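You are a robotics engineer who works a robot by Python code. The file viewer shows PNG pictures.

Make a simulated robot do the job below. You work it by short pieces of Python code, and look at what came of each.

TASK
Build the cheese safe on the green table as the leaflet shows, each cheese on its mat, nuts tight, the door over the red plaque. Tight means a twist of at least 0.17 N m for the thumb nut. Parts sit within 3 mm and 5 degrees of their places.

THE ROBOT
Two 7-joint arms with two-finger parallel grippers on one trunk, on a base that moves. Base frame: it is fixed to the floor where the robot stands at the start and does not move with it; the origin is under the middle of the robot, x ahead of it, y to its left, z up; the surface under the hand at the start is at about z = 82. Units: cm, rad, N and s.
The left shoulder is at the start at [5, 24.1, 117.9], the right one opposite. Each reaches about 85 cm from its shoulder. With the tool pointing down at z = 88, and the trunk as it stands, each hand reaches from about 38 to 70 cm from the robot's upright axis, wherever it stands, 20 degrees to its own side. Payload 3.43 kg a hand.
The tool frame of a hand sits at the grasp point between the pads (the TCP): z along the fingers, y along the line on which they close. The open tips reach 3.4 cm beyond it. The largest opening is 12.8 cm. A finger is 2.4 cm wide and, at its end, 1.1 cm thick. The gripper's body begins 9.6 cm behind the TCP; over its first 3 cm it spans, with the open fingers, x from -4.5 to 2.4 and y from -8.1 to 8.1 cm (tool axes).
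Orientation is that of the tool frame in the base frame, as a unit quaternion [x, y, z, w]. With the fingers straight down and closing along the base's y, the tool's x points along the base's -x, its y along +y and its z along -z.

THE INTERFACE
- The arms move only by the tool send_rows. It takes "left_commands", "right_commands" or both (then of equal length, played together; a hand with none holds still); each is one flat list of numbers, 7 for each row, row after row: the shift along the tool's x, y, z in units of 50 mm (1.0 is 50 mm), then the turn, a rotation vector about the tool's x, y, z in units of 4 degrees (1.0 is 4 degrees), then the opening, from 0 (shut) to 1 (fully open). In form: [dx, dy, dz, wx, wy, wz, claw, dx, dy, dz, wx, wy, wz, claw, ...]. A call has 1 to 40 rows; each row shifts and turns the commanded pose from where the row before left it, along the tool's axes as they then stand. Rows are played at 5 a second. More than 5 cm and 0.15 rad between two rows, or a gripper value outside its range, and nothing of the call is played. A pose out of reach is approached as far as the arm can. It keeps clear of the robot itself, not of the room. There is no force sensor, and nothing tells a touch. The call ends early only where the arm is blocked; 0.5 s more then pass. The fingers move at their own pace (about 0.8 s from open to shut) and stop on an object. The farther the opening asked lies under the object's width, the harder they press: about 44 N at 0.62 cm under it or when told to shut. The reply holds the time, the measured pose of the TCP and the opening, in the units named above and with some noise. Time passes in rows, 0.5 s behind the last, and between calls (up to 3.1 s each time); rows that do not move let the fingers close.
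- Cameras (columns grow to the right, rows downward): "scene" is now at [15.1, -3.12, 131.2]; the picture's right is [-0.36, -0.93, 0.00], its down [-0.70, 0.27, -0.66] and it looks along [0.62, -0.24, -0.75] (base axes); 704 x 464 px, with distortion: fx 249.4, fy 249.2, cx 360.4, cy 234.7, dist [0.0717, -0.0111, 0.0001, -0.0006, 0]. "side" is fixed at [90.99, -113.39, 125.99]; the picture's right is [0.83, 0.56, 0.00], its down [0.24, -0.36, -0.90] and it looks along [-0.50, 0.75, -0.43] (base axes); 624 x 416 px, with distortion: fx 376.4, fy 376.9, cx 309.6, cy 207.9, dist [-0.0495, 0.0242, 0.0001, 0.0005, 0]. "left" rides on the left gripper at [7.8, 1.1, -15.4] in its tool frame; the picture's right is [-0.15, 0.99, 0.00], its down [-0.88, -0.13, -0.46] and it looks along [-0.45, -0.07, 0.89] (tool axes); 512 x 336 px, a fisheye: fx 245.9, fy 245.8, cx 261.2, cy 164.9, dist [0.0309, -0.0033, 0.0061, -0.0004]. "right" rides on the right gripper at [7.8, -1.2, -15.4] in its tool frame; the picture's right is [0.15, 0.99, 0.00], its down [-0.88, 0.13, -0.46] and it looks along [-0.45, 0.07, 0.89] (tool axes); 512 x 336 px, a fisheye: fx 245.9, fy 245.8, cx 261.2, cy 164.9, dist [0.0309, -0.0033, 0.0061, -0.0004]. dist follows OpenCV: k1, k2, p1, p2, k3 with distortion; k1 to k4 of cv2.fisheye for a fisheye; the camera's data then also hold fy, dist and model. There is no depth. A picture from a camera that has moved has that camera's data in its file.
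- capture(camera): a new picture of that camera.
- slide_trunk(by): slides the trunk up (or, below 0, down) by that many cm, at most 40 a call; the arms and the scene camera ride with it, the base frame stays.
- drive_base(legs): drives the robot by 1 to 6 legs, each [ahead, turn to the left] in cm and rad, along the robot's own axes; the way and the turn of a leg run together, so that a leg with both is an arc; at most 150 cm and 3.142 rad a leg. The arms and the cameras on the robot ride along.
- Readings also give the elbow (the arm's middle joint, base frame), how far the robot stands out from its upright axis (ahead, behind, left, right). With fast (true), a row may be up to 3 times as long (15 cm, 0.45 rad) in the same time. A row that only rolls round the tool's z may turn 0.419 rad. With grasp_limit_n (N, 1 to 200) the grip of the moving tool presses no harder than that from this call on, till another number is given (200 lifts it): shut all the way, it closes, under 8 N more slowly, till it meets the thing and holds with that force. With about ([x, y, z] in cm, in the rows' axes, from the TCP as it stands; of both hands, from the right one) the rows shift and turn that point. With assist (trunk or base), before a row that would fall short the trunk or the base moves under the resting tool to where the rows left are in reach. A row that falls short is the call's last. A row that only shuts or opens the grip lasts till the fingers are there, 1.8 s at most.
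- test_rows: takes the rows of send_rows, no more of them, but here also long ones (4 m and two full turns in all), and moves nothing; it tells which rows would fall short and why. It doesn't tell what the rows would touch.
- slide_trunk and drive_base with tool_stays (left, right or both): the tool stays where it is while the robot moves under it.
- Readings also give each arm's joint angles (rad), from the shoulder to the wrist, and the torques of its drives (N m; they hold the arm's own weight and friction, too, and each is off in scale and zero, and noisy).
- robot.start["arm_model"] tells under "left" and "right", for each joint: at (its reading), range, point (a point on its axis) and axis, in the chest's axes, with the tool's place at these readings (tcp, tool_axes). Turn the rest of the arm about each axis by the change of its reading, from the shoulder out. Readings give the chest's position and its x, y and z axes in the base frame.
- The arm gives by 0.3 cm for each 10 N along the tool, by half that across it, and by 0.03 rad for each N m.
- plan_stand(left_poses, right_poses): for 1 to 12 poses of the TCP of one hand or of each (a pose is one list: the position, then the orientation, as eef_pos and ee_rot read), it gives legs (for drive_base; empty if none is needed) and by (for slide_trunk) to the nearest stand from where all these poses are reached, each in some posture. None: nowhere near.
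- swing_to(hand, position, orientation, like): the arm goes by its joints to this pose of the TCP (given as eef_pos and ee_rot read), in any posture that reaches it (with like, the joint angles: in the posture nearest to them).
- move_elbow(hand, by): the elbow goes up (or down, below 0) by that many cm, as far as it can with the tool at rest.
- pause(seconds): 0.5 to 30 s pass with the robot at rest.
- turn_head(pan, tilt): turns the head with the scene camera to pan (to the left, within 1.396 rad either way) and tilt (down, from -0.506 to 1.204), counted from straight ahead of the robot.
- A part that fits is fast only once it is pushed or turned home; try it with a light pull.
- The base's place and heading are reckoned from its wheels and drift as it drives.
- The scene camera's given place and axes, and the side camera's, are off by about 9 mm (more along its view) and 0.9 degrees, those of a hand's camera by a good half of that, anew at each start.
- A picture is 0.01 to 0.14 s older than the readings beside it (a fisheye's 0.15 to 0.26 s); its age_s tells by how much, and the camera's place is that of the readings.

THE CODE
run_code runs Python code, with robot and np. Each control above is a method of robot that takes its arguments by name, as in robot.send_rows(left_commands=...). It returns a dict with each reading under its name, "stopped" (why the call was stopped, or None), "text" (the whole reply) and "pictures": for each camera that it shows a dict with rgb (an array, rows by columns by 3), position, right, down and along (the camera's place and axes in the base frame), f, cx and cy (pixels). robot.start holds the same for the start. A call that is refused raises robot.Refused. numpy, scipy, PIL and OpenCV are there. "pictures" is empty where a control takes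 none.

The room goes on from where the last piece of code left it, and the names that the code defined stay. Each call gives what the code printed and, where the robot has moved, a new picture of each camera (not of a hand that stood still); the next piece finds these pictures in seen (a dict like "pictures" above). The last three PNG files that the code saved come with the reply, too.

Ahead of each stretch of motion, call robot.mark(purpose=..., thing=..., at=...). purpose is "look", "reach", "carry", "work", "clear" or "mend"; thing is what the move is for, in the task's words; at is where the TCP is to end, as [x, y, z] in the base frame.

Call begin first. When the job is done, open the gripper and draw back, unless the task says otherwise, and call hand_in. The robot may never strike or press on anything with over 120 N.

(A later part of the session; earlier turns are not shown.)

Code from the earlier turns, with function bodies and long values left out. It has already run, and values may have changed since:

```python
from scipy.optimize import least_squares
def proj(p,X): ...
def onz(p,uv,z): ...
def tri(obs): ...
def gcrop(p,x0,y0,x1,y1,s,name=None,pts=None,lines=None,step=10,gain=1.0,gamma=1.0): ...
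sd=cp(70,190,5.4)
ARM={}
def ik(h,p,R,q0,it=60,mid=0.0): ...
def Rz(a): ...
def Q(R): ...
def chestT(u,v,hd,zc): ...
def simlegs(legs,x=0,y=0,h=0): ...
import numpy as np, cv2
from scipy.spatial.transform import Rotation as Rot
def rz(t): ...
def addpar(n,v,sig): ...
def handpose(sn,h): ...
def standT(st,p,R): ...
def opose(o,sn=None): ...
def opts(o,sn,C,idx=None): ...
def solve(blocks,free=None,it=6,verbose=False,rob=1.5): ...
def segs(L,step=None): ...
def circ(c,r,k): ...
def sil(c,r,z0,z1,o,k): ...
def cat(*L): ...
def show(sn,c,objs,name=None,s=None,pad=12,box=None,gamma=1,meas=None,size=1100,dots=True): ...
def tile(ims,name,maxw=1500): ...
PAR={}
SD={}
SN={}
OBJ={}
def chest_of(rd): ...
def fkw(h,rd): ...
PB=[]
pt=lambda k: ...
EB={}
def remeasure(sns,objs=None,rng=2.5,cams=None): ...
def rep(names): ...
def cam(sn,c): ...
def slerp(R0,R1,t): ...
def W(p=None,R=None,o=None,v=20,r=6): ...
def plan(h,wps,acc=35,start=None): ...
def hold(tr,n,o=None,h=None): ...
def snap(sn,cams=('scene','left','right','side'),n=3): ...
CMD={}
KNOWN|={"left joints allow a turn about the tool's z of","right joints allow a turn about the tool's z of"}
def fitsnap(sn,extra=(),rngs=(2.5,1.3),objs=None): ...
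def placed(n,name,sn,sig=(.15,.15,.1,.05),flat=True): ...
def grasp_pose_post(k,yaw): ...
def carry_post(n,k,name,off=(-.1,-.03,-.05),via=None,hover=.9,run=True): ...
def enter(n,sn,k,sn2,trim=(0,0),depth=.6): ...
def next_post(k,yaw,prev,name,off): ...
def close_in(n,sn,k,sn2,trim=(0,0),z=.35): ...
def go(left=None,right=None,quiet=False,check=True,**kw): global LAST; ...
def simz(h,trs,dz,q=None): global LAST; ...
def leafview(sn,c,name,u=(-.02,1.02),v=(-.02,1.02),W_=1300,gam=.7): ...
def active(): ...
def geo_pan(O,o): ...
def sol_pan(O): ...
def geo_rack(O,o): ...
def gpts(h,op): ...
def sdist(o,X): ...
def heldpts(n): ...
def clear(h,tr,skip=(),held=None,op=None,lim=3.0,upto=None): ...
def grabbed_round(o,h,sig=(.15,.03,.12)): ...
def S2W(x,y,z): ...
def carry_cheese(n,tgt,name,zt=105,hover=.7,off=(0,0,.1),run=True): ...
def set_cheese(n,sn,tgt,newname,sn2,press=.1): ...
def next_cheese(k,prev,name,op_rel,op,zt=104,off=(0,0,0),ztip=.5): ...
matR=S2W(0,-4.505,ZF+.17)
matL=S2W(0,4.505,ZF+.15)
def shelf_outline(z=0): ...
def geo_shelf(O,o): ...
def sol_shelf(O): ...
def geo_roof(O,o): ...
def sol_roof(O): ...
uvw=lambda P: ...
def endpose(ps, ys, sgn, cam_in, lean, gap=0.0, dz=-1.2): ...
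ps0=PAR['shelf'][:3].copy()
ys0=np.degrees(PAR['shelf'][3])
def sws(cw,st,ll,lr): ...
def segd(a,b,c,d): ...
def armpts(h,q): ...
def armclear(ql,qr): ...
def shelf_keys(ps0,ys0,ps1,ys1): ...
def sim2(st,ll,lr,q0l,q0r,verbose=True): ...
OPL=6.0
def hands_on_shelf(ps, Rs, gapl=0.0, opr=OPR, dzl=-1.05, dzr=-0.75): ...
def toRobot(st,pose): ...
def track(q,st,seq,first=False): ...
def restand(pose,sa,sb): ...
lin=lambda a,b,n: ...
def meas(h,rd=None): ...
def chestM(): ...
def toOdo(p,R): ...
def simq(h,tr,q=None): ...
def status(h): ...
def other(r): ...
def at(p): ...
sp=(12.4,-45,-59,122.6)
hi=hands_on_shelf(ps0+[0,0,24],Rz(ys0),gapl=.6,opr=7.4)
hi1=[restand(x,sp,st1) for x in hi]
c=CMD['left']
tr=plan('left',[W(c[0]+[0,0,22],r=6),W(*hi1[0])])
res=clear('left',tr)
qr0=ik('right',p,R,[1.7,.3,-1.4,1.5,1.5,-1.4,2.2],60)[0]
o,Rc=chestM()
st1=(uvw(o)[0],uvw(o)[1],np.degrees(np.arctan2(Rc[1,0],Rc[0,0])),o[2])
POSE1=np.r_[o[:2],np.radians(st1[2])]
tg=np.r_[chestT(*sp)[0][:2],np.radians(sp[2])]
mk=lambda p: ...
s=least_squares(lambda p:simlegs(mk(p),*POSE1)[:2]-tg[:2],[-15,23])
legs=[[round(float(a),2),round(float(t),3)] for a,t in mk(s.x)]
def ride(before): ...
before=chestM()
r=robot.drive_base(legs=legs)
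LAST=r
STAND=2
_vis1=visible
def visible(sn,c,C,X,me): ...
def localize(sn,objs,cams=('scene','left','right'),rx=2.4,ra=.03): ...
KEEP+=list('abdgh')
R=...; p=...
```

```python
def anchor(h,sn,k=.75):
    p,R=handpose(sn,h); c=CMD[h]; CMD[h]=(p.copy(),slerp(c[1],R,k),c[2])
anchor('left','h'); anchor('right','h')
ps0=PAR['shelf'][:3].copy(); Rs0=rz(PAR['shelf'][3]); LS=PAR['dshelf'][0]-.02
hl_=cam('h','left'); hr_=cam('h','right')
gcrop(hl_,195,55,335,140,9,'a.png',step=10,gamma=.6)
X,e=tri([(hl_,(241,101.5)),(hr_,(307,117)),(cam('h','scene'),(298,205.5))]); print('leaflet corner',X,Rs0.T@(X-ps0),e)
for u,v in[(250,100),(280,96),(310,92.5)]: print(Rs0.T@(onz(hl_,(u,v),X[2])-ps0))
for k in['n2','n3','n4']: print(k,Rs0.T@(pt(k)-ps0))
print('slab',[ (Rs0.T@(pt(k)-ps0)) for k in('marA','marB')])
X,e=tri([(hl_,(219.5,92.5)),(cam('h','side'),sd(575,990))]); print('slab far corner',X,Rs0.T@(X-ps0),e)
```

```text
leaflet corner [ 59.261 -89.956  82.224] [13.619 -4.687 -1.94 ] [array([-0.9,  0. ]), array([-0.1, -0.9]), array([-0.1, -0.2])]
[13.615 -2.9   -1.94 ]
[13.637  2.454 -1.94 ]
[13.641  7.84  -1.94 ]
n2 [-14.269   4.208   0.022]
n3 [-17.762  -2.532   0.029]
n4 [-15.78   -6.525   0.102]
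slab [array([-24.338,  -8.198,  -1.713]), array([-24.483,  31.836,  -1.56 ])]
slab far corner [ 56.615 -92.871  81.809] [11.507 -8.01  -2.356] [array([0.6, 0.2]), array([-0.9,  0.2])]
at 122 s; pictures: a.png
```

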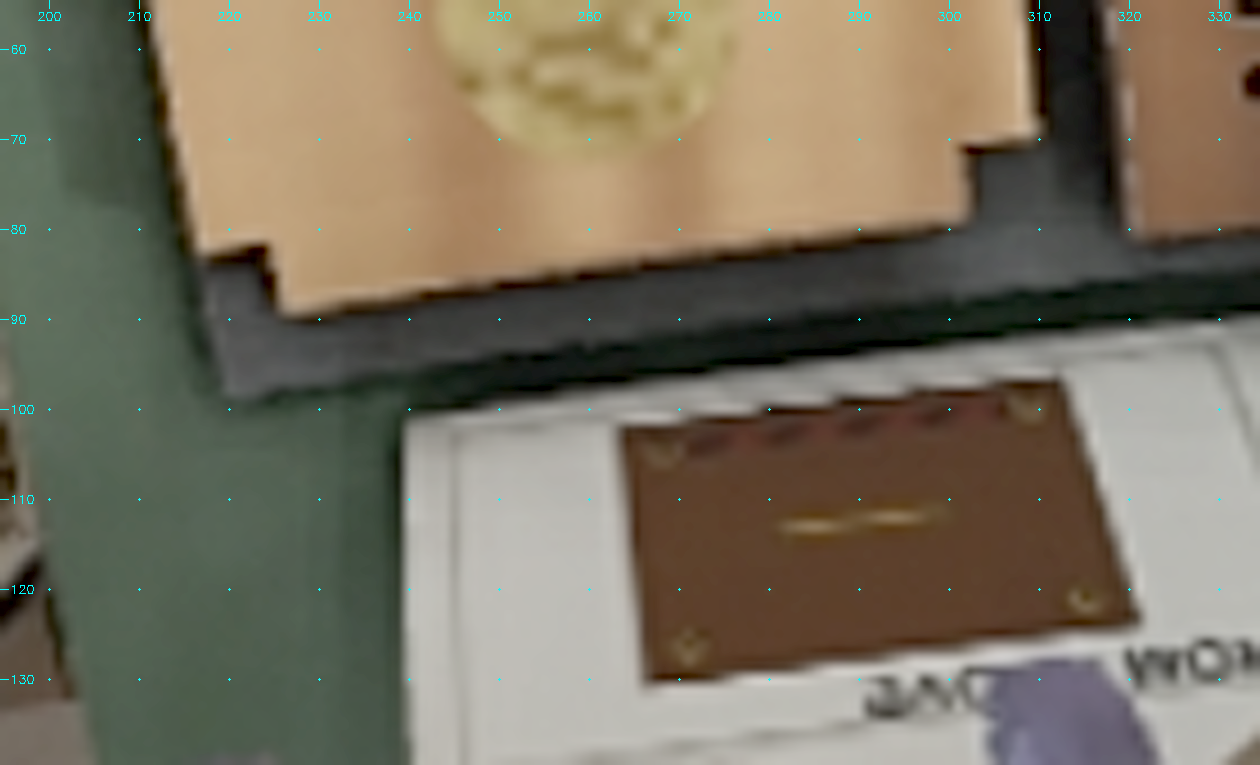

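```python
def geo_leaf(O,o): return segs([((0,0,0),(0,0,.1),1)])
addpar('leaf',np.r_[ps0+Rs0@[13.6,-4.7,-1.95],PAR['shelf'][3],Rs0[:2,:2]@[0,np.radians(29)]],1e-7); OBJ['leaf']=dict(par=['leaf'],geo=geo_leaf,solid=lambda O:[('box',(0,0,0),(.4,42,29.7))])
def geo_nut(O,o):
    r,H,hr=PAR['dnut']; return cat(circ((0,0,H),r,20),circ((0,0,0),r,20),sil((0,0),r,.2,H-.2,o,2),circ((0,0,H),hr,8))
addpar('dnut',[1.2,1.35,.35],[.2,.3,.1]); NUTS=['n1','n2','n3','n4']
for k in NUTS: addpar(k,pt(k)-[0,0,1.35],[.3,.3,.3]); OBJ[k]=dict(par=[k,'dnut'],geo=geo_nut,solid=lambda O:[('cyl',(0,0),PAR['dnut'][0],0,PAR['dnut'][1])],nearw=.5)
EXTRA=['racks1','racks2','rackbk','leaf']+NUTS
pre=hands_on_shelf(ps0+[0,0,2.2],Rs0,gapl=.4,opr=7.2); fin=hands_on_shelf(ps0,Rs0,gapl=.4,opr=7.2)
tl_=plan('left',[W(pre[0][0]+[0,0,8],pre[0][1],OPL,r=5),W(*pre[0],v=12)]); tr_=plan('right',[W(pre[1][0]+[0,0,8],pre[1][1],7.2,r=5),W(*pre[1],v=12)])
simq('left',tl_); simq('right',tr_); clear('left',tl_+[fin[0]]); clear('right',tr_+[fin[1]])
robot.mark(purpose='reach',thing='shelf, both hands at its ends',at=at(fin[0][0]))
go(left=hold(tl_,1),right=hold(tr_,1))
snap('i'); fitsnap('i',[],objs=['shelf','roof'])
for h,t in zip(('left','right'),pre): p,R=handpose('i',h); print(h,Rs0.T@(p-t[0]),np.degrees(Rot.from_matrix(Rs0.T@R@t[1].T@Rs0).as_rotvec()),PAR['h_%s@i'%h])
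tile([show('i','right',['shelf'],size=740),show('i','left',['shelf'],size=740),show('i','side',['shelf'],size=740,pad=25)],'a.png')
```

```text
sim left rows 10 maxerr 0.00 margins [1.15 0.84 0.81 0.74 1.4  0.29 1.06] end [ 1.46  0.46 -1.75  0.84 -1.46  1.34 -1.91]
 sim right rows 9 maxerr 0.00 margins [1.27 0.47 0.92 0.96 1.36 0.53 0.81] end [ 1.35  0.09 -1.65  1.5   1.16 -1.17  2.19]
 clearances [(('fing', 'leaf'), (0.4, 10)), (('fing', 'shelf'), (0.4, 10))]
 clearances [(('fing', 'shelf'), (0.6, 9)), (('fing', 'n2'), (2.1, 9))]
left t 124.3 at [ 58.76 -85.27  88.75] meas-cmd [-0.18 -0.12  0.07] rot(deg) [ 0.04  0.07 -0.2 ] open 6.07 chest z 122.39 
   q [1.473, 0.469, -1.763, 0.866, -1.457, 1.342, -1.897] tau [21.51, 0.21, 4.87, -0.54, 0.08, 0.08, -0.05]
right t 124.3 at [ 37.66 -81.54  89.85] meas-cmd [ 0.02 -0.07  0.01] rot(deg) [0.1  0.28 0.26] open 7.21 chest z 122.39 
   q [1.367, 0.089, -1.656, 1.499, 1.176, -1.168, 2.189] tau [15.95, -0.65, 8.91, 0.19, -0.23, 0.42, 0.04]
left [-0.205  0.042  0.176] [-0.012  0.128 -0.197] [-0.014  0.181  0.099  0.     0.001  0.   ]
right [-0.006  0.082 -0.023] [0.069 0.36  0.203] [-0.095  0.172 -0.048  0.     0.001 -0.   ]
at 124 s; pictures: scene, right, left, side, a.png
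```

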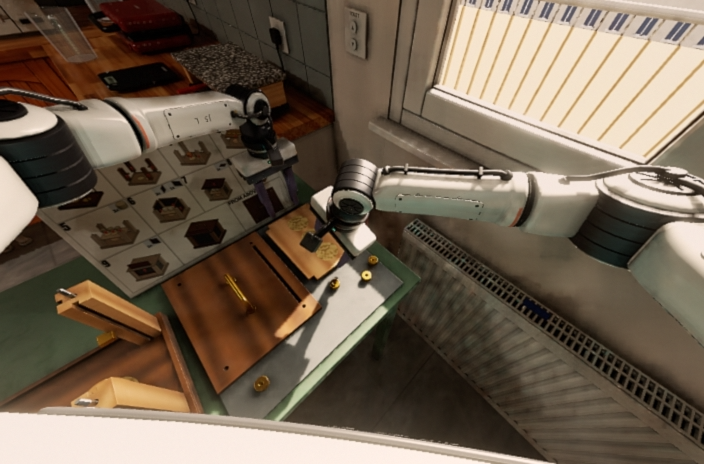

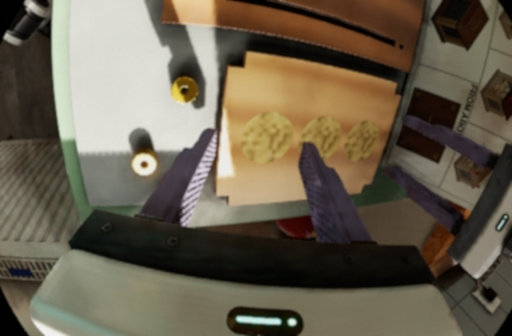

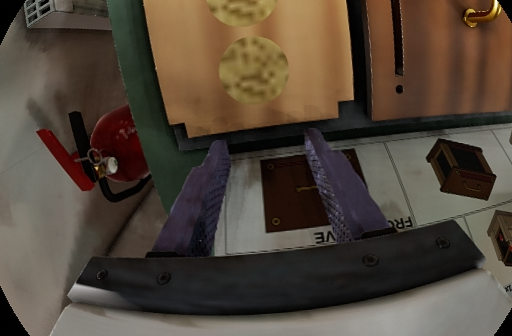

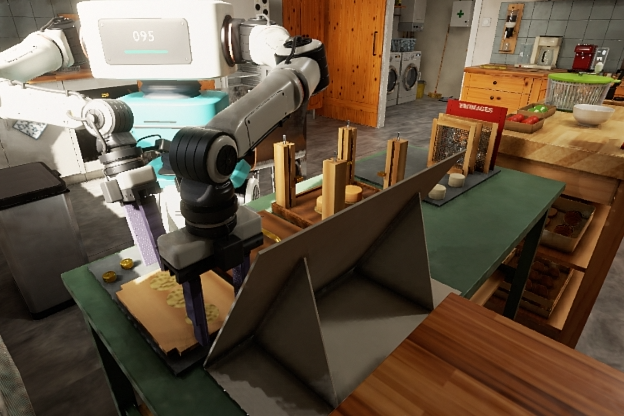

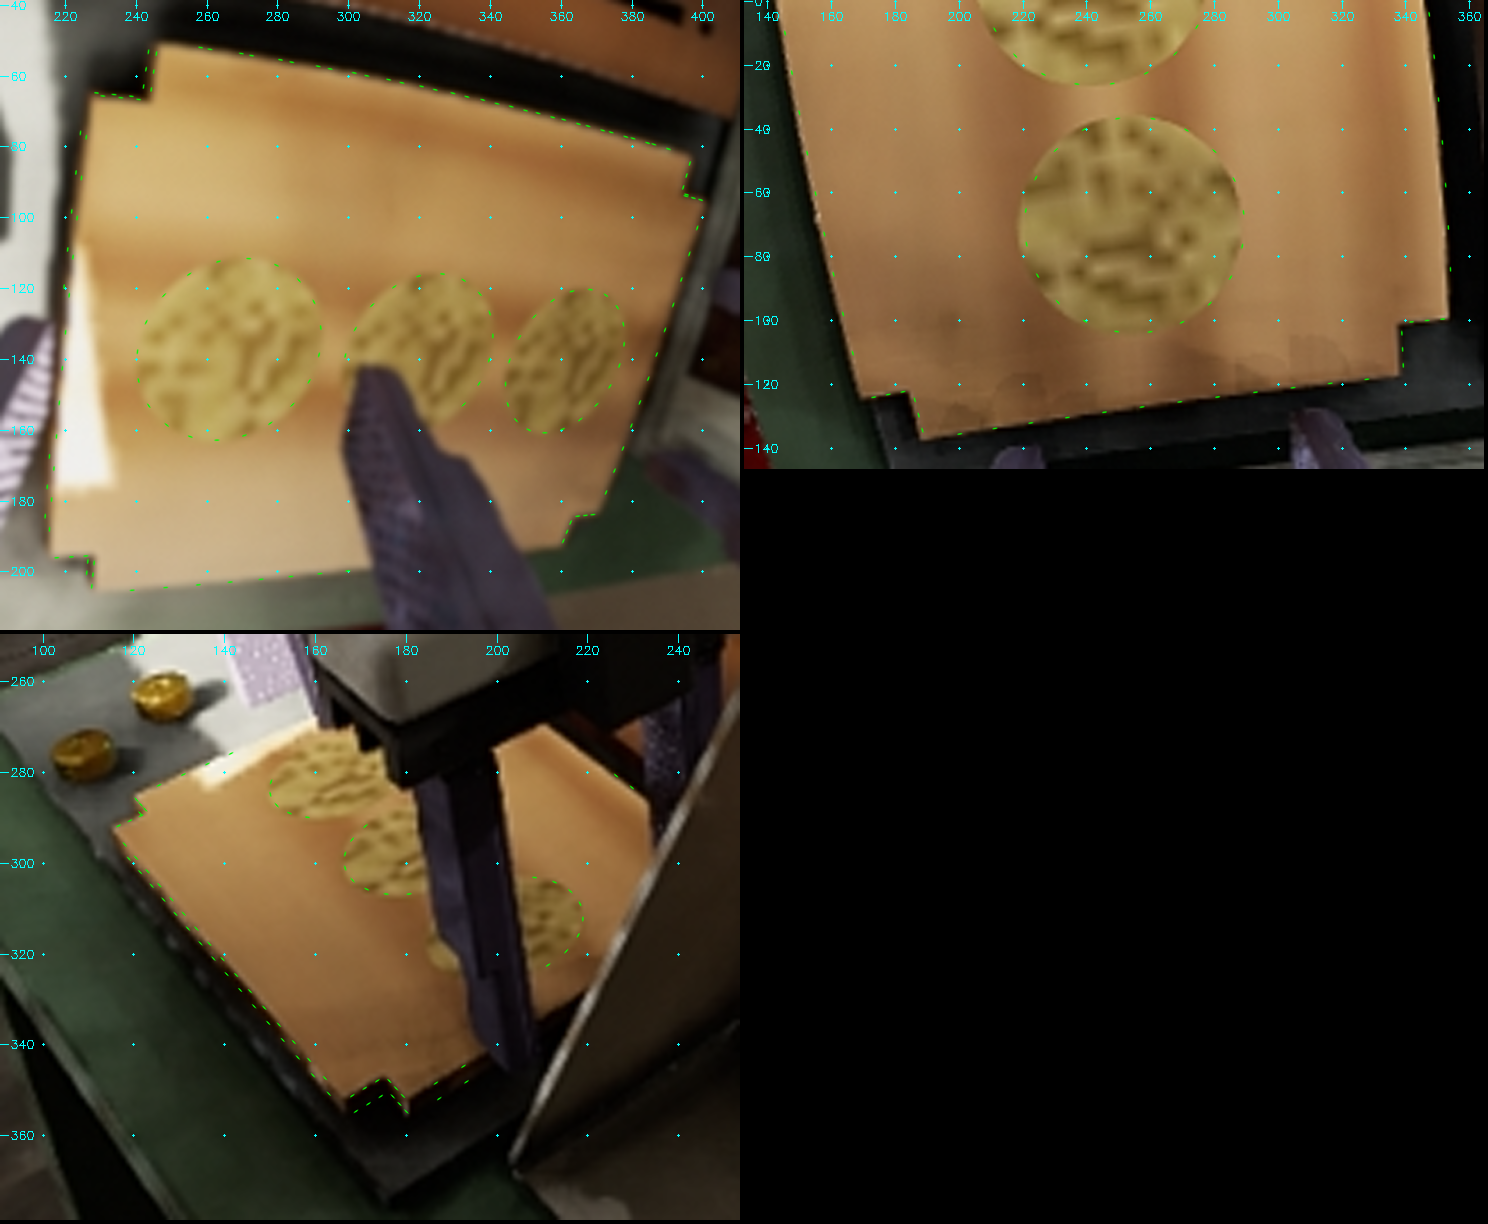

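```python
anchor('left','i',.6); anchor('right','i',.6)
f1=hands_on_shelf(ps0,Rs0,gapl=.35,opr=7.2,dzl=-1.15,dzr=-.85); f2=hands_on_shelf(ps0,Rs0,gapl=-.08,opr=7.2,dzl=-1.15,dzr=-.85)
tl_=plan('left',[W(f1[0][0]+[0,0,1.5],f1[0][1],v=4,r=.3),W(*f1[0],v=4,r=.15),W(*f2[0],v=2)]); tr_=plan('right',[W(*f1[1],v=3)])
go(left=hold(tl_,1),right=tr_)
go(right=hold([],2,o=3.0,h='right'),grasp_limit_n=14); status('left')
snap('j'); addpar('shelfJ',np.r_[PAR['shelf'],0,0],[.3,.3,.2,.02,.02,.02]); OBJ['shelfJ']=dict(OBJ['shelf'],par=['shelfJ','dshelf']); SN['j']['objs']=[o if o!='shelf' else 'shelfJ' for o in SN['j']['objs']]
fitsnap('j',['shelfJ'],objs=['shelfJ','roof']); print(Rs0.T@(PAR['shelfJ'][:3]-ps0),np.degrees(PAR['shelfJ'][3:]-np.r_[PAR['shelf'][3],0,0]))
for h,t in zip(('left','right'),f2): p,R=handpose('j',h); print(h,Rs0.T@(p-t[0]),np.degrees(Rot.from_matrix(Rs0.T@R@t[1].T@Rs0).as_rotvec()))
tile([gcrop(cam('j','right'),150,50,420,230,4,step=20),gcrop(cam('j','side'),130,250,240,380,6,step=20,gamma=.55),gcrop(cam('j','left'),150,100,380,200,3.6,step=20,gamma=.7)],'a.png')
```

```text
left t 126.0 at [ 58.6  -85.23  86.2 ] meas-cmd [ 0.14 -0.17 -0.18] rot(deg) [ 0.07  0.06 -0.11] open 6.07 chest z 122.39 
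   q [1.426, 0.447, -1.766, 0.826, -1.466, 1.302, -1.911] tau [19.86, 0.71, 4.62, -0.46, 0.13, 0.06, -0.11]
right t 126.0 at [ 37.66 -81.68  87.62] meas-cmd [ 0.03 -0.22  0.09] rot(deg) [-0.08 -0.29 -0.22] open 7.21 chest z 122.39 
   q [1.323, 0.089, -1.677, 1.477, 1.129, -1.129, 2.194] tau [15.28, -0.81, 8.76, 0.49, -0.17, 0.49, 0.03]
right t 129.7 at [ 37.13 -81.65  87.34] meas-cmd [-0.51 -0.19 -0.19] rot(deg) [0.27 1.1  0.1 ] open 3.23 chest z 122.39 
   q [1.321, 0.091, -1.676, 1.477, 1.145, -1.147, 2.182] tau [20.29, -3.28, 14.21, -0.36, -1.39, 4.28, 0.02]
left t 129.7 at [ 59.2  -85.24  86.23] meas-cmd [ 0.74 -0.18 -0.15] rot(deg) [-0.2  -0.92  0.3 ] open 6.07 chest z 122.39 
   q [1.429, 0.45, -1.77, 0.824, -1.477, 1.295, -1.906] tau [16.81, -5.46, 5.56, 2.57, 2.21, 1.37, 0.04]
[ 0.024  0.021 -0.089] [ 0.549 -0.978 -0.299]
left [ 0.7    0.186 -0.154] [-0.011 -0.896  0.32 ]
right [-0.484 -0.071 -0.307] [0.094 1.143 0.188]
at 130 s; pictures: scene, right, left, side, a.png
```

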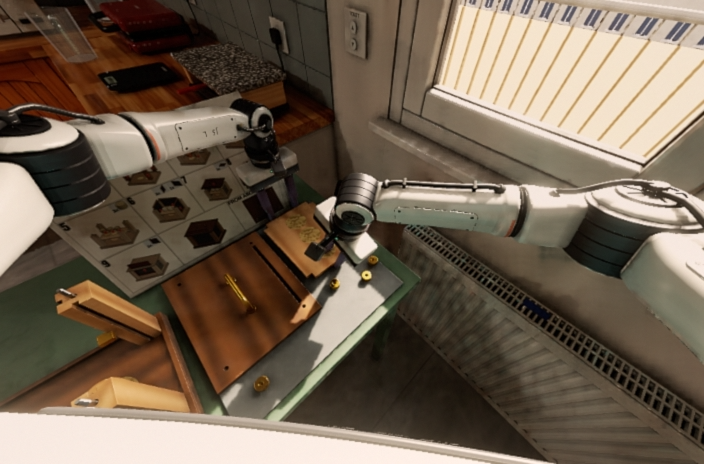

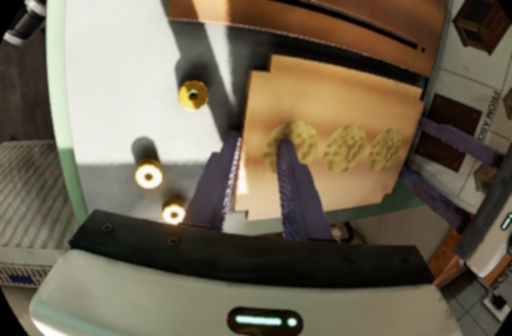

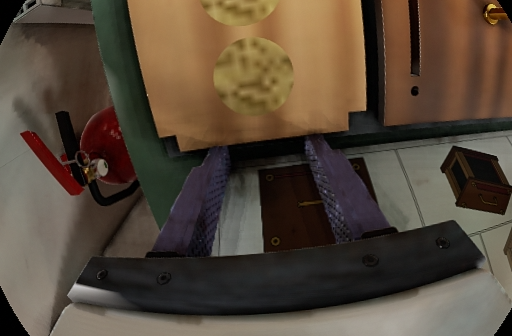

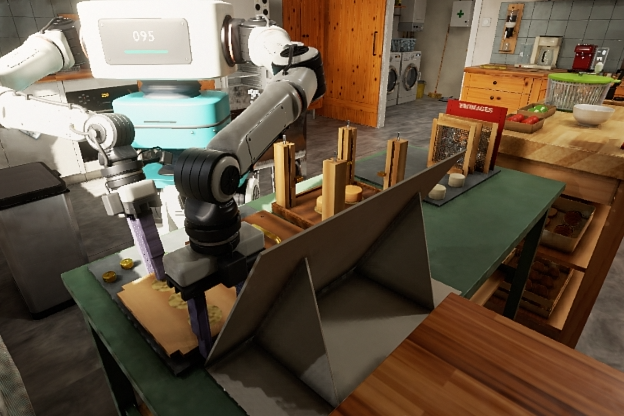

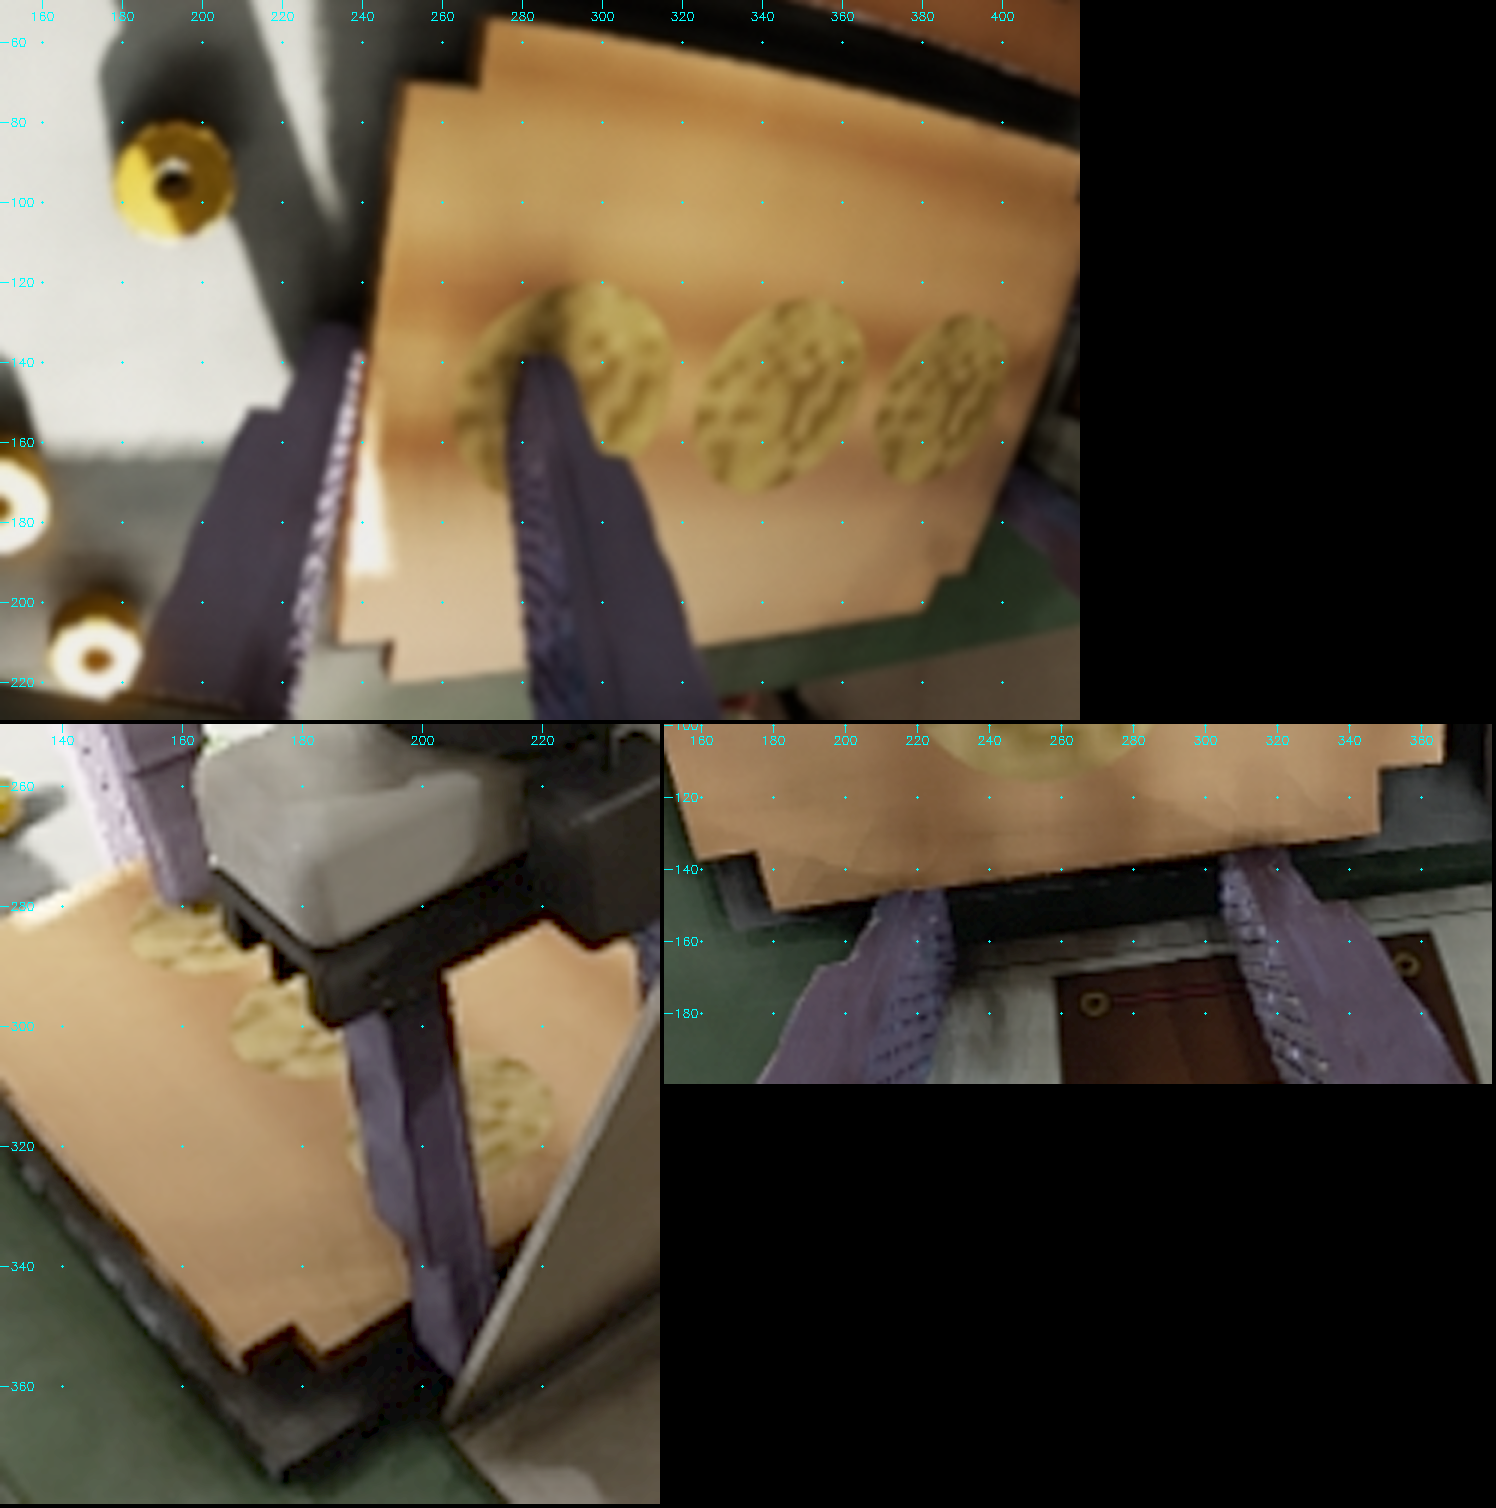

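```python
cl,cr=CMD['left'],CMD['right']; yin=cr[1][:,1]*np.sign(cr[1][:,1]@Rs0[:,0]); print(yin)
robot.mark(purpose='carry',thing='shelf onto the brackets',at=at(S2W(0,12,94.5)))
go(right=hold(plan('right',[W(cr[0]+1.2*yin,v=2)]),1))
cr=CMD['right']; print(LAST['right_opening'])
if LAST['right_opening']>3.0:
    go(left=hold(plan('left',[W(cl[0]+[0,0,2],v=3)]),1),right=hold(plan('right',[W(cr[0]+[0,0,2],v=3)]),1))
    snap('k'); addpar('shelfK',np.r_[ps0+Rs0@[.75,0,2],PAR['shelf'][3],0,0],[.5,.3,.5,.02,.03,.03]); OBJ['shelfK']=dict(OBJ['shelf'],par=['shelfK','dshelf']); SN['k']['objs']=[o if o!='shelf' else 'shelfK' for o in SN['k']['objs']]
    fitsnap('k',['shelfK'],objs=['shelfK','roof'],rngs=(6,4,2.5,1.3)); print(Rs0.T@(PAR['shelfK'][:3]-ps0),np.degrees(PAR['shelfK'][3:]-np.r_[PAR['shelf'][3],0,0]))
    tile([show('k','right',['shelfK'],size=740),show('k','left',['shelfK'],size=740),show('k','side',['shelfK'],size=740,pad=25,gamma=.6)],'a.png')
```

```text
[ 0.926 -0.16   0.342]
right t 131.3 at [ 37.88 -81.76  87.65] meas-cmd [-0.87 -0.1  -0.29] rot(deg) [0.38 2.13 0.06] open 3.64 chest z 122.39 
   q [1.326, 0.058, -1.665, 1.424, 1.173, -1.166, 2.15] tau [23.32, -5.59, 17.1, -1.43, -2.09, 6.58, 0.1]
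3.64
left t 132.7 at [ 59.84 -85.1   88.34] meas-cmd [ 1.38 -0.04 -0.05] rot(deg) [-0.39 -1.63  0.51] open 6.07 chest z 122.64 
   q [1.463, 0.471, -1.768, 0.853, -1.484, 1.319, -1.892] tau [14.53, -9.97, 7.35, 5.31, 4.15, 2.41, 0.01]
right t 132.7 at [ 37.88 -81.65  89.59] meas-cmd [-0.87  0.01 -0.36] rot(deg) [0.28 2.22 0.2 ] open 3.31 chest z 122.64 
   q [1.361, 0.061, -1.655, 1.447, 1.201, -1.189, 2.159] tau [24.12, -5.23, 17.53, -1.6, -2.44, 7.48, 0.11]
[1.046 0.137 2.217] [ 0.539 -0.638  0.498]
at 133 s; pictures: scene, right, left, side, a.png
```

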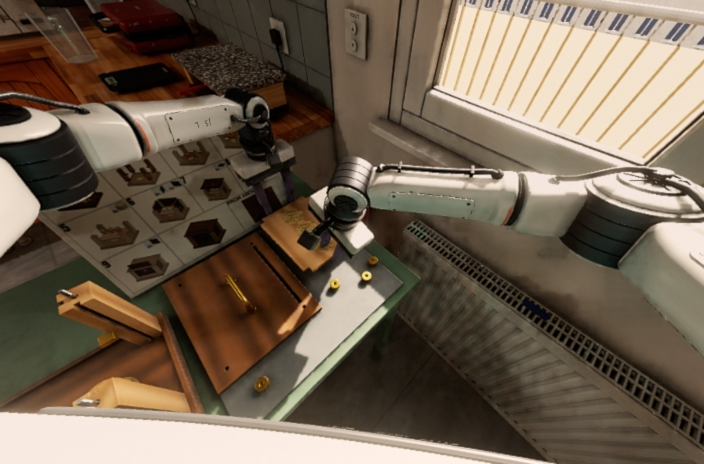

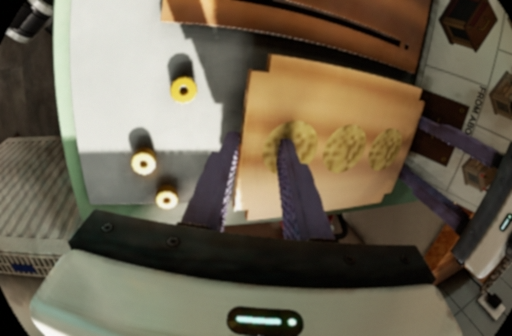

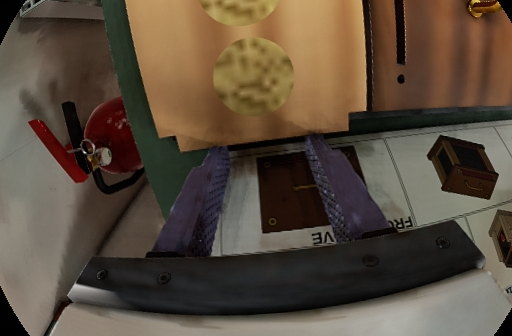

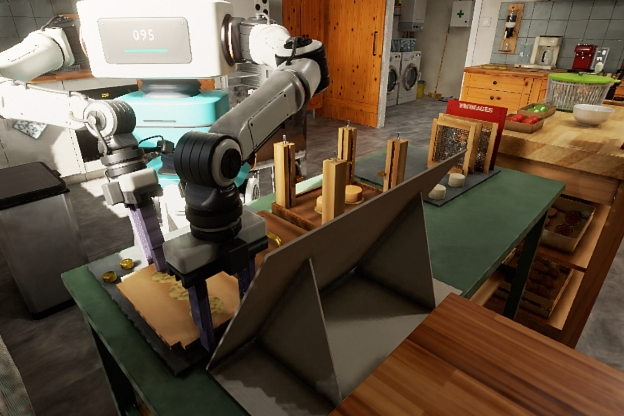

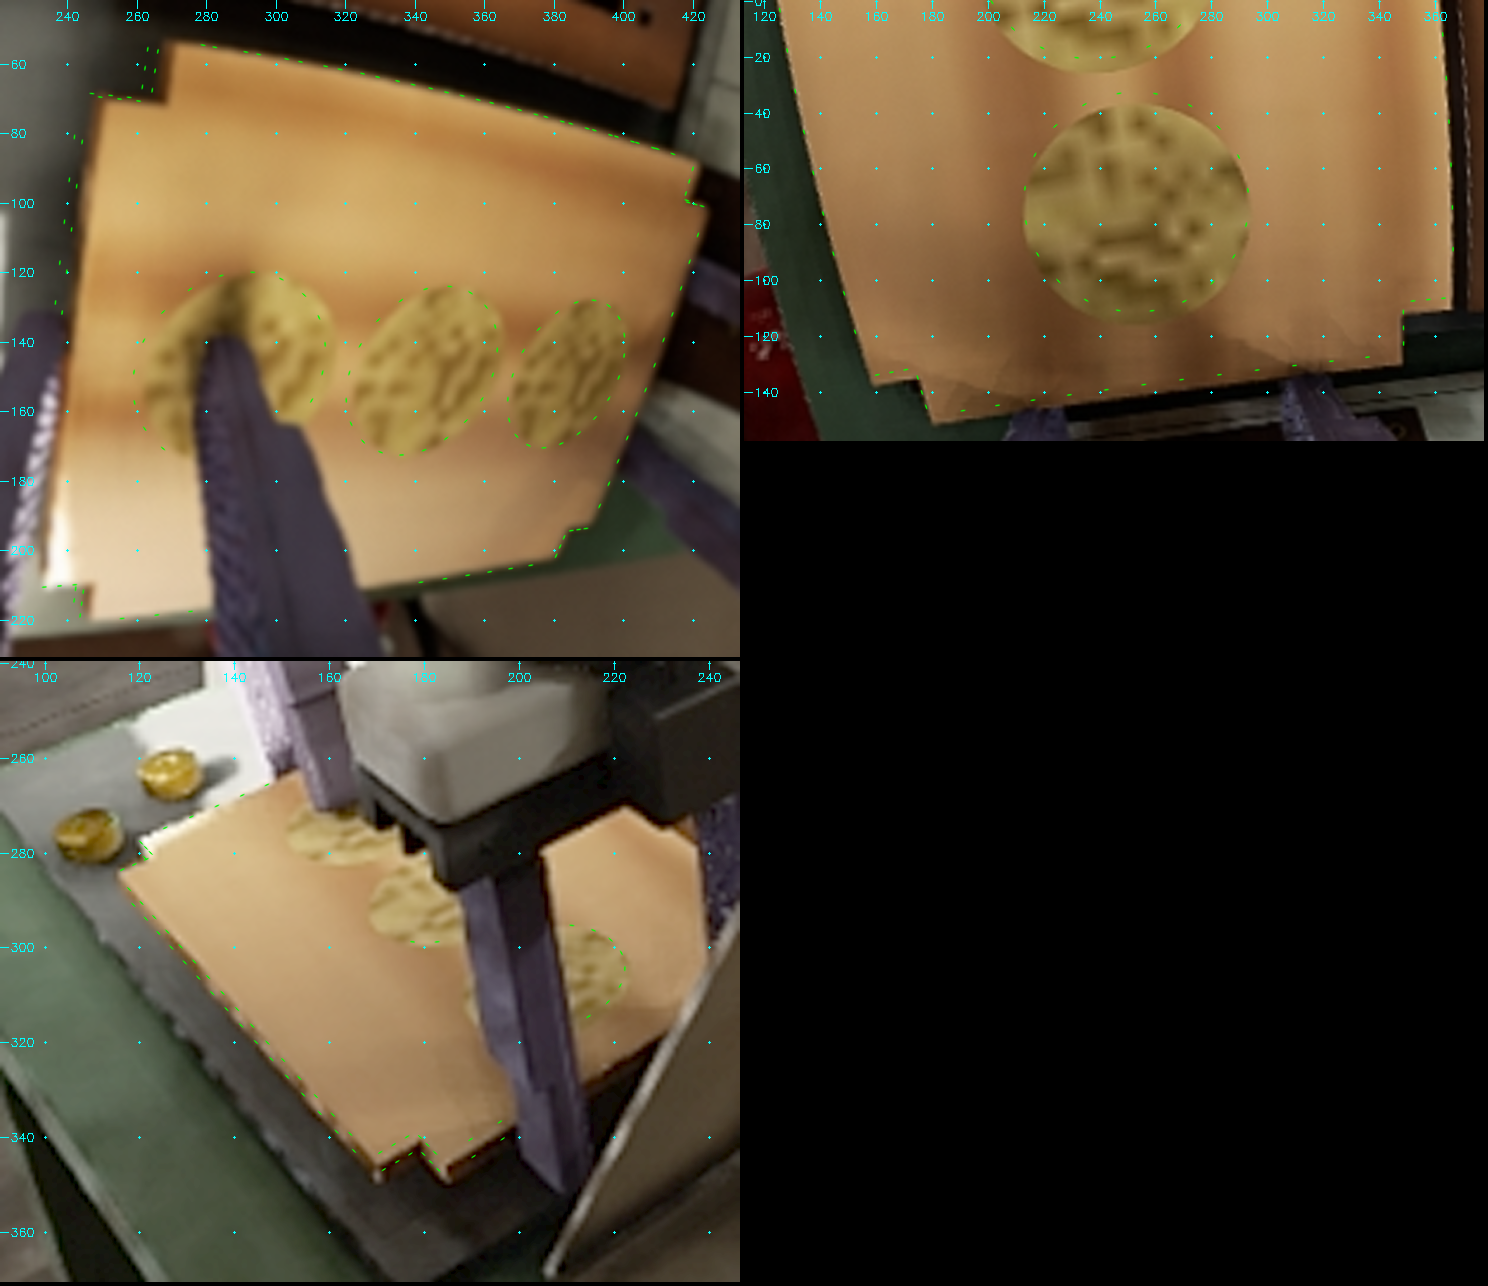

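```python
go(right=hold([],6,h='right'),grasp_limit_n=6); status('left')
def shelf_from_left(sn0,name0,sn1):
    p0,R0=handpose(sn0,'left'); p1,R1=handpose(sn1,'left'); p,R=opose(name0); return p1+R1@R0.T@(p-p0),R1@R0.T@R
def par6(p,R):
    yaw=np.arctan2(R[1,0],R[0,0]); t=Rot.from_matrix(R@rz(-yaw)).as_rotvec(); return np.r_[p,yaw,t[:2]]
def fit_shelf(sn,prev_sn,prev,ref,rngs=(5,3,2,1.3),cams=None):
    n='shelf@'+sn; addpar(n,par6(*shelf_from_left(prev_sn,prev,sn)),[.4,.4,.4,.02,.03,.03]); OBJ[n]=dict(OBJ['shelf'],par=[n,'dshelf']); SN[sn]['objs']=[o for o in SN[sn]['objs'] if o!='shelf']+[n]
    for rg in rngs:
        remeasure([sn],[n],rng=rg,cams=cams); remeasure([sn],ref,rng=min(rg,2.2),cams=cams); solve([b for b in EB.values() if b['sn']==sn],free=lambda k:k.endswith('@'+sn),it=5)
    print(n,PAR[n][:3],np.degrees(PAR[n][3:]),'sd',SD[n][:3],'hand corr',PAR['h_left@'+sn][:3],PAR['h_right@'+sn][:3]); return n
snap('l'); PAR['shelfK'][:3]+=Rs0@[.25,0,0]; SH=fit_shelf('l','k','shelfK',['roof'])
print(Rs0.T@(PAR[SH][:3]-ps0))
tile([show('l','right',[SH],size=740),show('l','left',[SH],size=740),gcrop(cam('S','side'),170,240,290,400,4,step=20,gamma=.6),gcrop(cam('l','side'),170,240,290,400,4,step=20,gamma=.6)],'a.png')
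```

```text
right t 134.3 at [ 38.07 -81.62  89.66] meas-cmd [-0.68  0.04 -0.29] rot(deg) [ 0.29  2.1  -0.01] open 3.91 chest z 122.64 
   q [1.361, 0.058, -1.651, 1.442, 1.201, -1.19, 2.159] tau [22.47, -3.9, 16.27, -1.46, -2.11, 6.76, 0.05]
left t 134.3 at [ 59.7  -85.14  88.22] meas-cmd [ 1.24 -0.08 -0.16] rot(deg) [-0.23 -1.48  0.47] open 6.07 chest z 122.64 
   q [1.461, 0.469, -1.768, 0.853, -1.482, 1.321, -1.892] tau [15.18, -9.25, 7.07, 4.52, 3.7, 2.2, 0.02]
shelf@l [ 47.861 -83.08   86.399] [-9.468 -0.191  1.214] sd [0.013 0.008 0.015] hand corr [-0.054  0.179  0.034] [-0.057  0.157 -0.012]
[1.215 0.148 2.234]
at 135 s; pictures: scene, right, side, a.png
```

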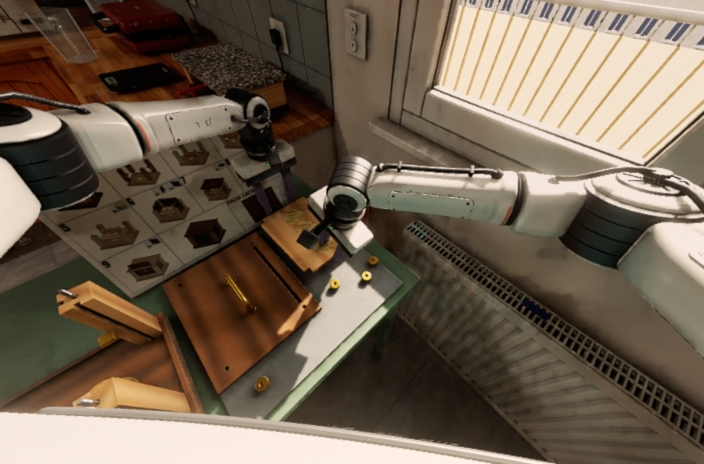

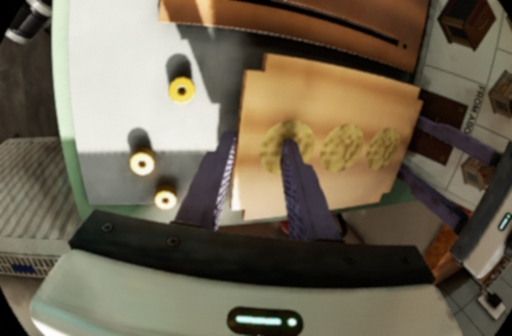

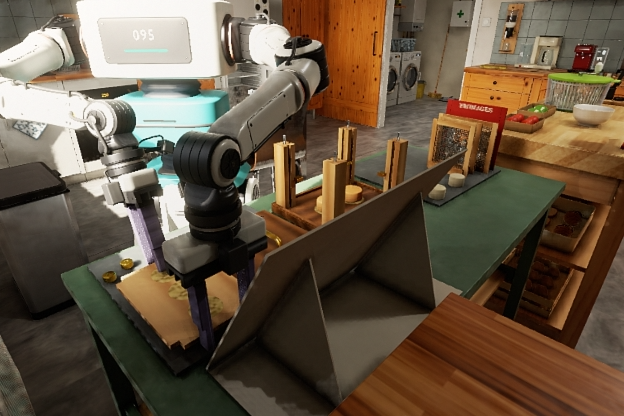

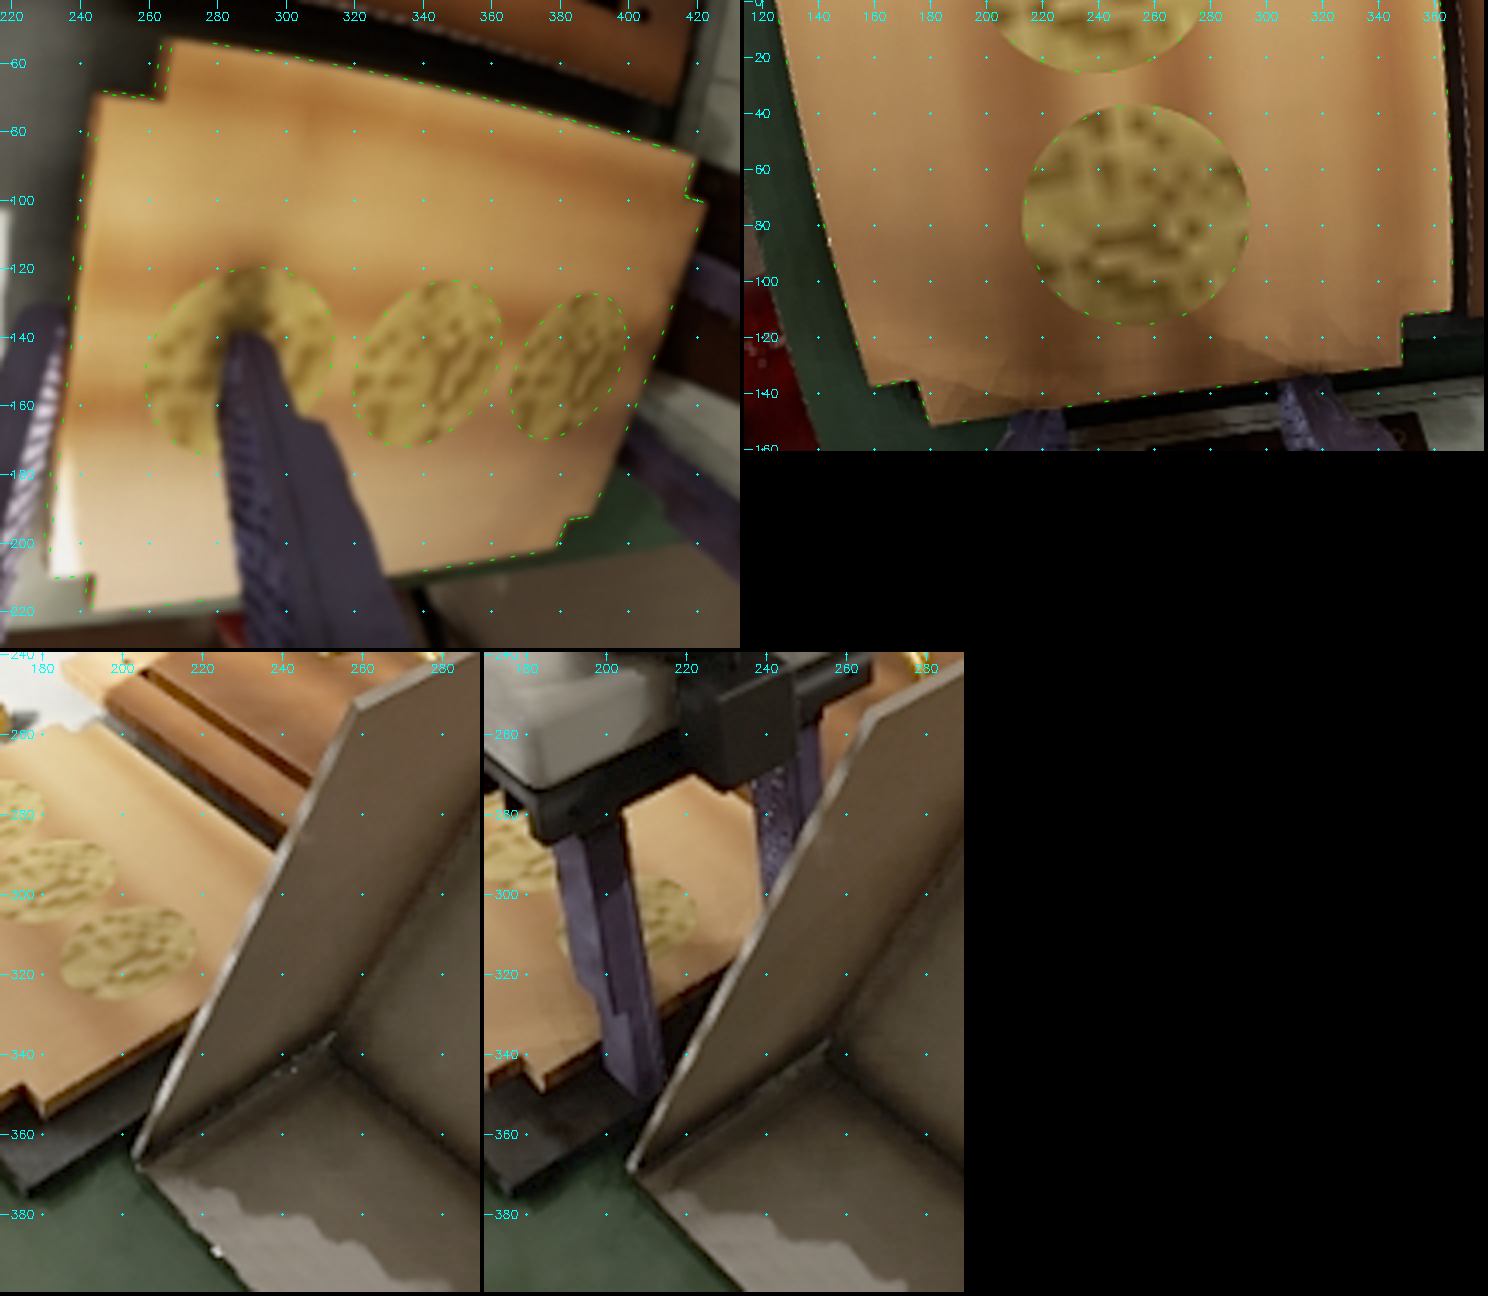

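```python
before=chestM()
r=robot.drive_base(legs=[[-1.5,0]]); LAST=r; print(other(r),r['robot x, y, heading']); ride(before); status('left'); status('right')
```

```text
(None, []) [3.79, -45.39, -1.013]
left t 137.9 at [ 58.95 -83.84  88.24] meas-cmd [ 1.26  0.08 -0.16] rot(deg) [-0.25 -1.44  0.41] open 6.07 chest z 122.7 
   q [1.461, 0.468, -1.768, 0.852, -1.482, 1.321, -1.894] tau [15.34, -9.37, 7.07, 4.46, 3.64, 2.2, -0.01]
right t 137.9 at [ 37.31 -80.49  89.69] meas-cmd [-0.67  0.03 -0.29] rot(deg) [0.34 2.07 0.03] open 3.91 chest z 122.7 
   q [1.361, 0.059, -1.651, 1.442, 1.201, -1.189, 2.157] tau [22.67, -4.75, 16.47, -1.53, -2.0, 6.58, 0.04]
at 138 s; pictures: scene, right, left, side
```

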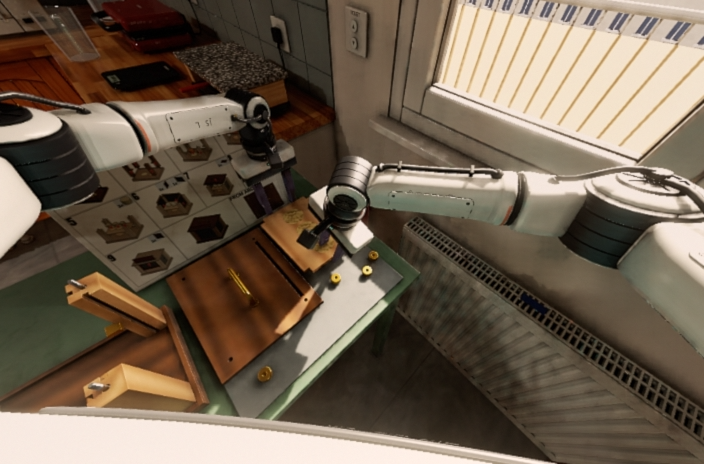

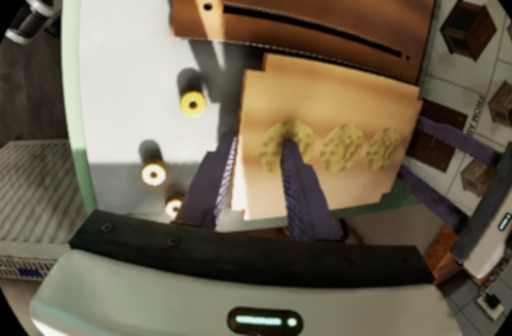

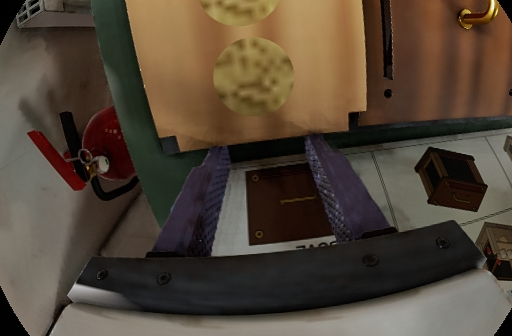

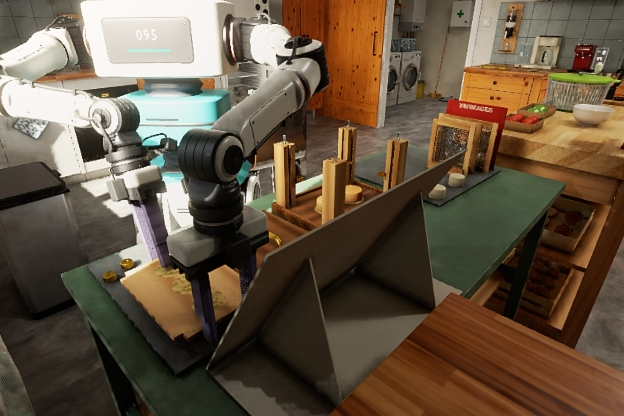

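```python
def plan2(F0,wps,acc=20):
    p0,R0=F0; tr=plan('left',wps,acc=acc,start=(p0,R0,0)); out={}
    for h in CMD:
        l=R0.T@(CMD[h][0]-p0); Rl=R0.T@CMD[h][1]; out[h]=[(p+R@l,R@Rl,CMD[h][2]) for p,R,_ in tr]
    return out,tr[-1][:2]
def squeeze(): 
    a=CMD['left'][0]-CMD['right'][0]; a/=np.linalg.norm(a); d=((meas('left')[0]-CMD['left'][0])-(meas('right')[0]-CMD['right'][0]))@a
    print('give',round(float(d),2),'right wrist torque',LAST['right_joint torques'][4:6],'open',LAST['right_opening']); return np.hypot(*LAST['right_joint torques'][4:6])
o0,R0=before; o1,R1=chestM(); p,R=opose(SH); F=(o1+R1@R0.T@(p-o0),R1@R0.T@R)
T2,F=plan2(F,[W(F[0]+[0,0,1.0],v=3)]); go(**T2,quiet=True)
if squeeze()>4:
    T2,F=plan2(F,[W(np.r_[F[0][:2],106.5],v=10)]); simq('left',T2['left']); simq('right',T2['right']); go(**T2); squeeze()
    snap('m',cams=('left','right','side')); SH=fit_shelf('m','l',SH,['roof'],rngs=(3,2,1.3))
    tile([show('m','right',[SH],size=600),show('m','left',[SH],size=600),show('m','side',[SH],size=800,pad=25,gamma=.7,dots=False)],'a.png')
```

```text
give 1.88 right wrist torque [-2.06, 6.44] open 3.91
 sim left rows 13 maxerr 0.00 margins [1.18 0.88 0.81 0.86 1.4  0.32 1.13] end [ 1.79  0.48 -1.69  0.89 -1.39  1.69 -1.87]
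 sim right rows 13 maxerr 0.00 margins [1.29 0.45 0.94 1.01 1.39 0.54 0.83] end [ 1.68  0.05 -1.39  1.46  1.47 -1.47  2.12]
left t 144.0 at [ 58.77 -83.88 108.09] meas-cmd [ 1.09  0.04 -0.39] rot(deg) [-0.08 -1.18  0.34] open 6.07 chest z 122.73 
   q [1.777, 0.487, -1.686, 0.885, -1.414, 1.677, -1.881] tau [18.99, -8.59, 7.88, 2.7, 3.56, 1.87, 0.17]
right t 144.0 at [ 37.35 -80.38 109.93] meas-cmd [-0.62  0.14 -0.12] rot(deg) [0.01 1.88 0.04] open 4.41 chest z 122.73 
   q [1.679, 0.051, -1.393, 1.459, 1.487, -1.497, 2.126] tau [19.37, -0.7, 13.08, -2.91, -1.88, 6.42, 0.02]
give 1.72 right wrist torque [-1.88, 6.42] open 4.41
shelf@m [ 46.841 -81.947 106.408] [-9.393  0.952  1.57 ] sd [0.022 0.018 0.016] hand corr [-0.07   0.098  0.108] [-0.158  0.084  0.04 ]
at 144 s; pictures: scene, right, left, side, a.png
```

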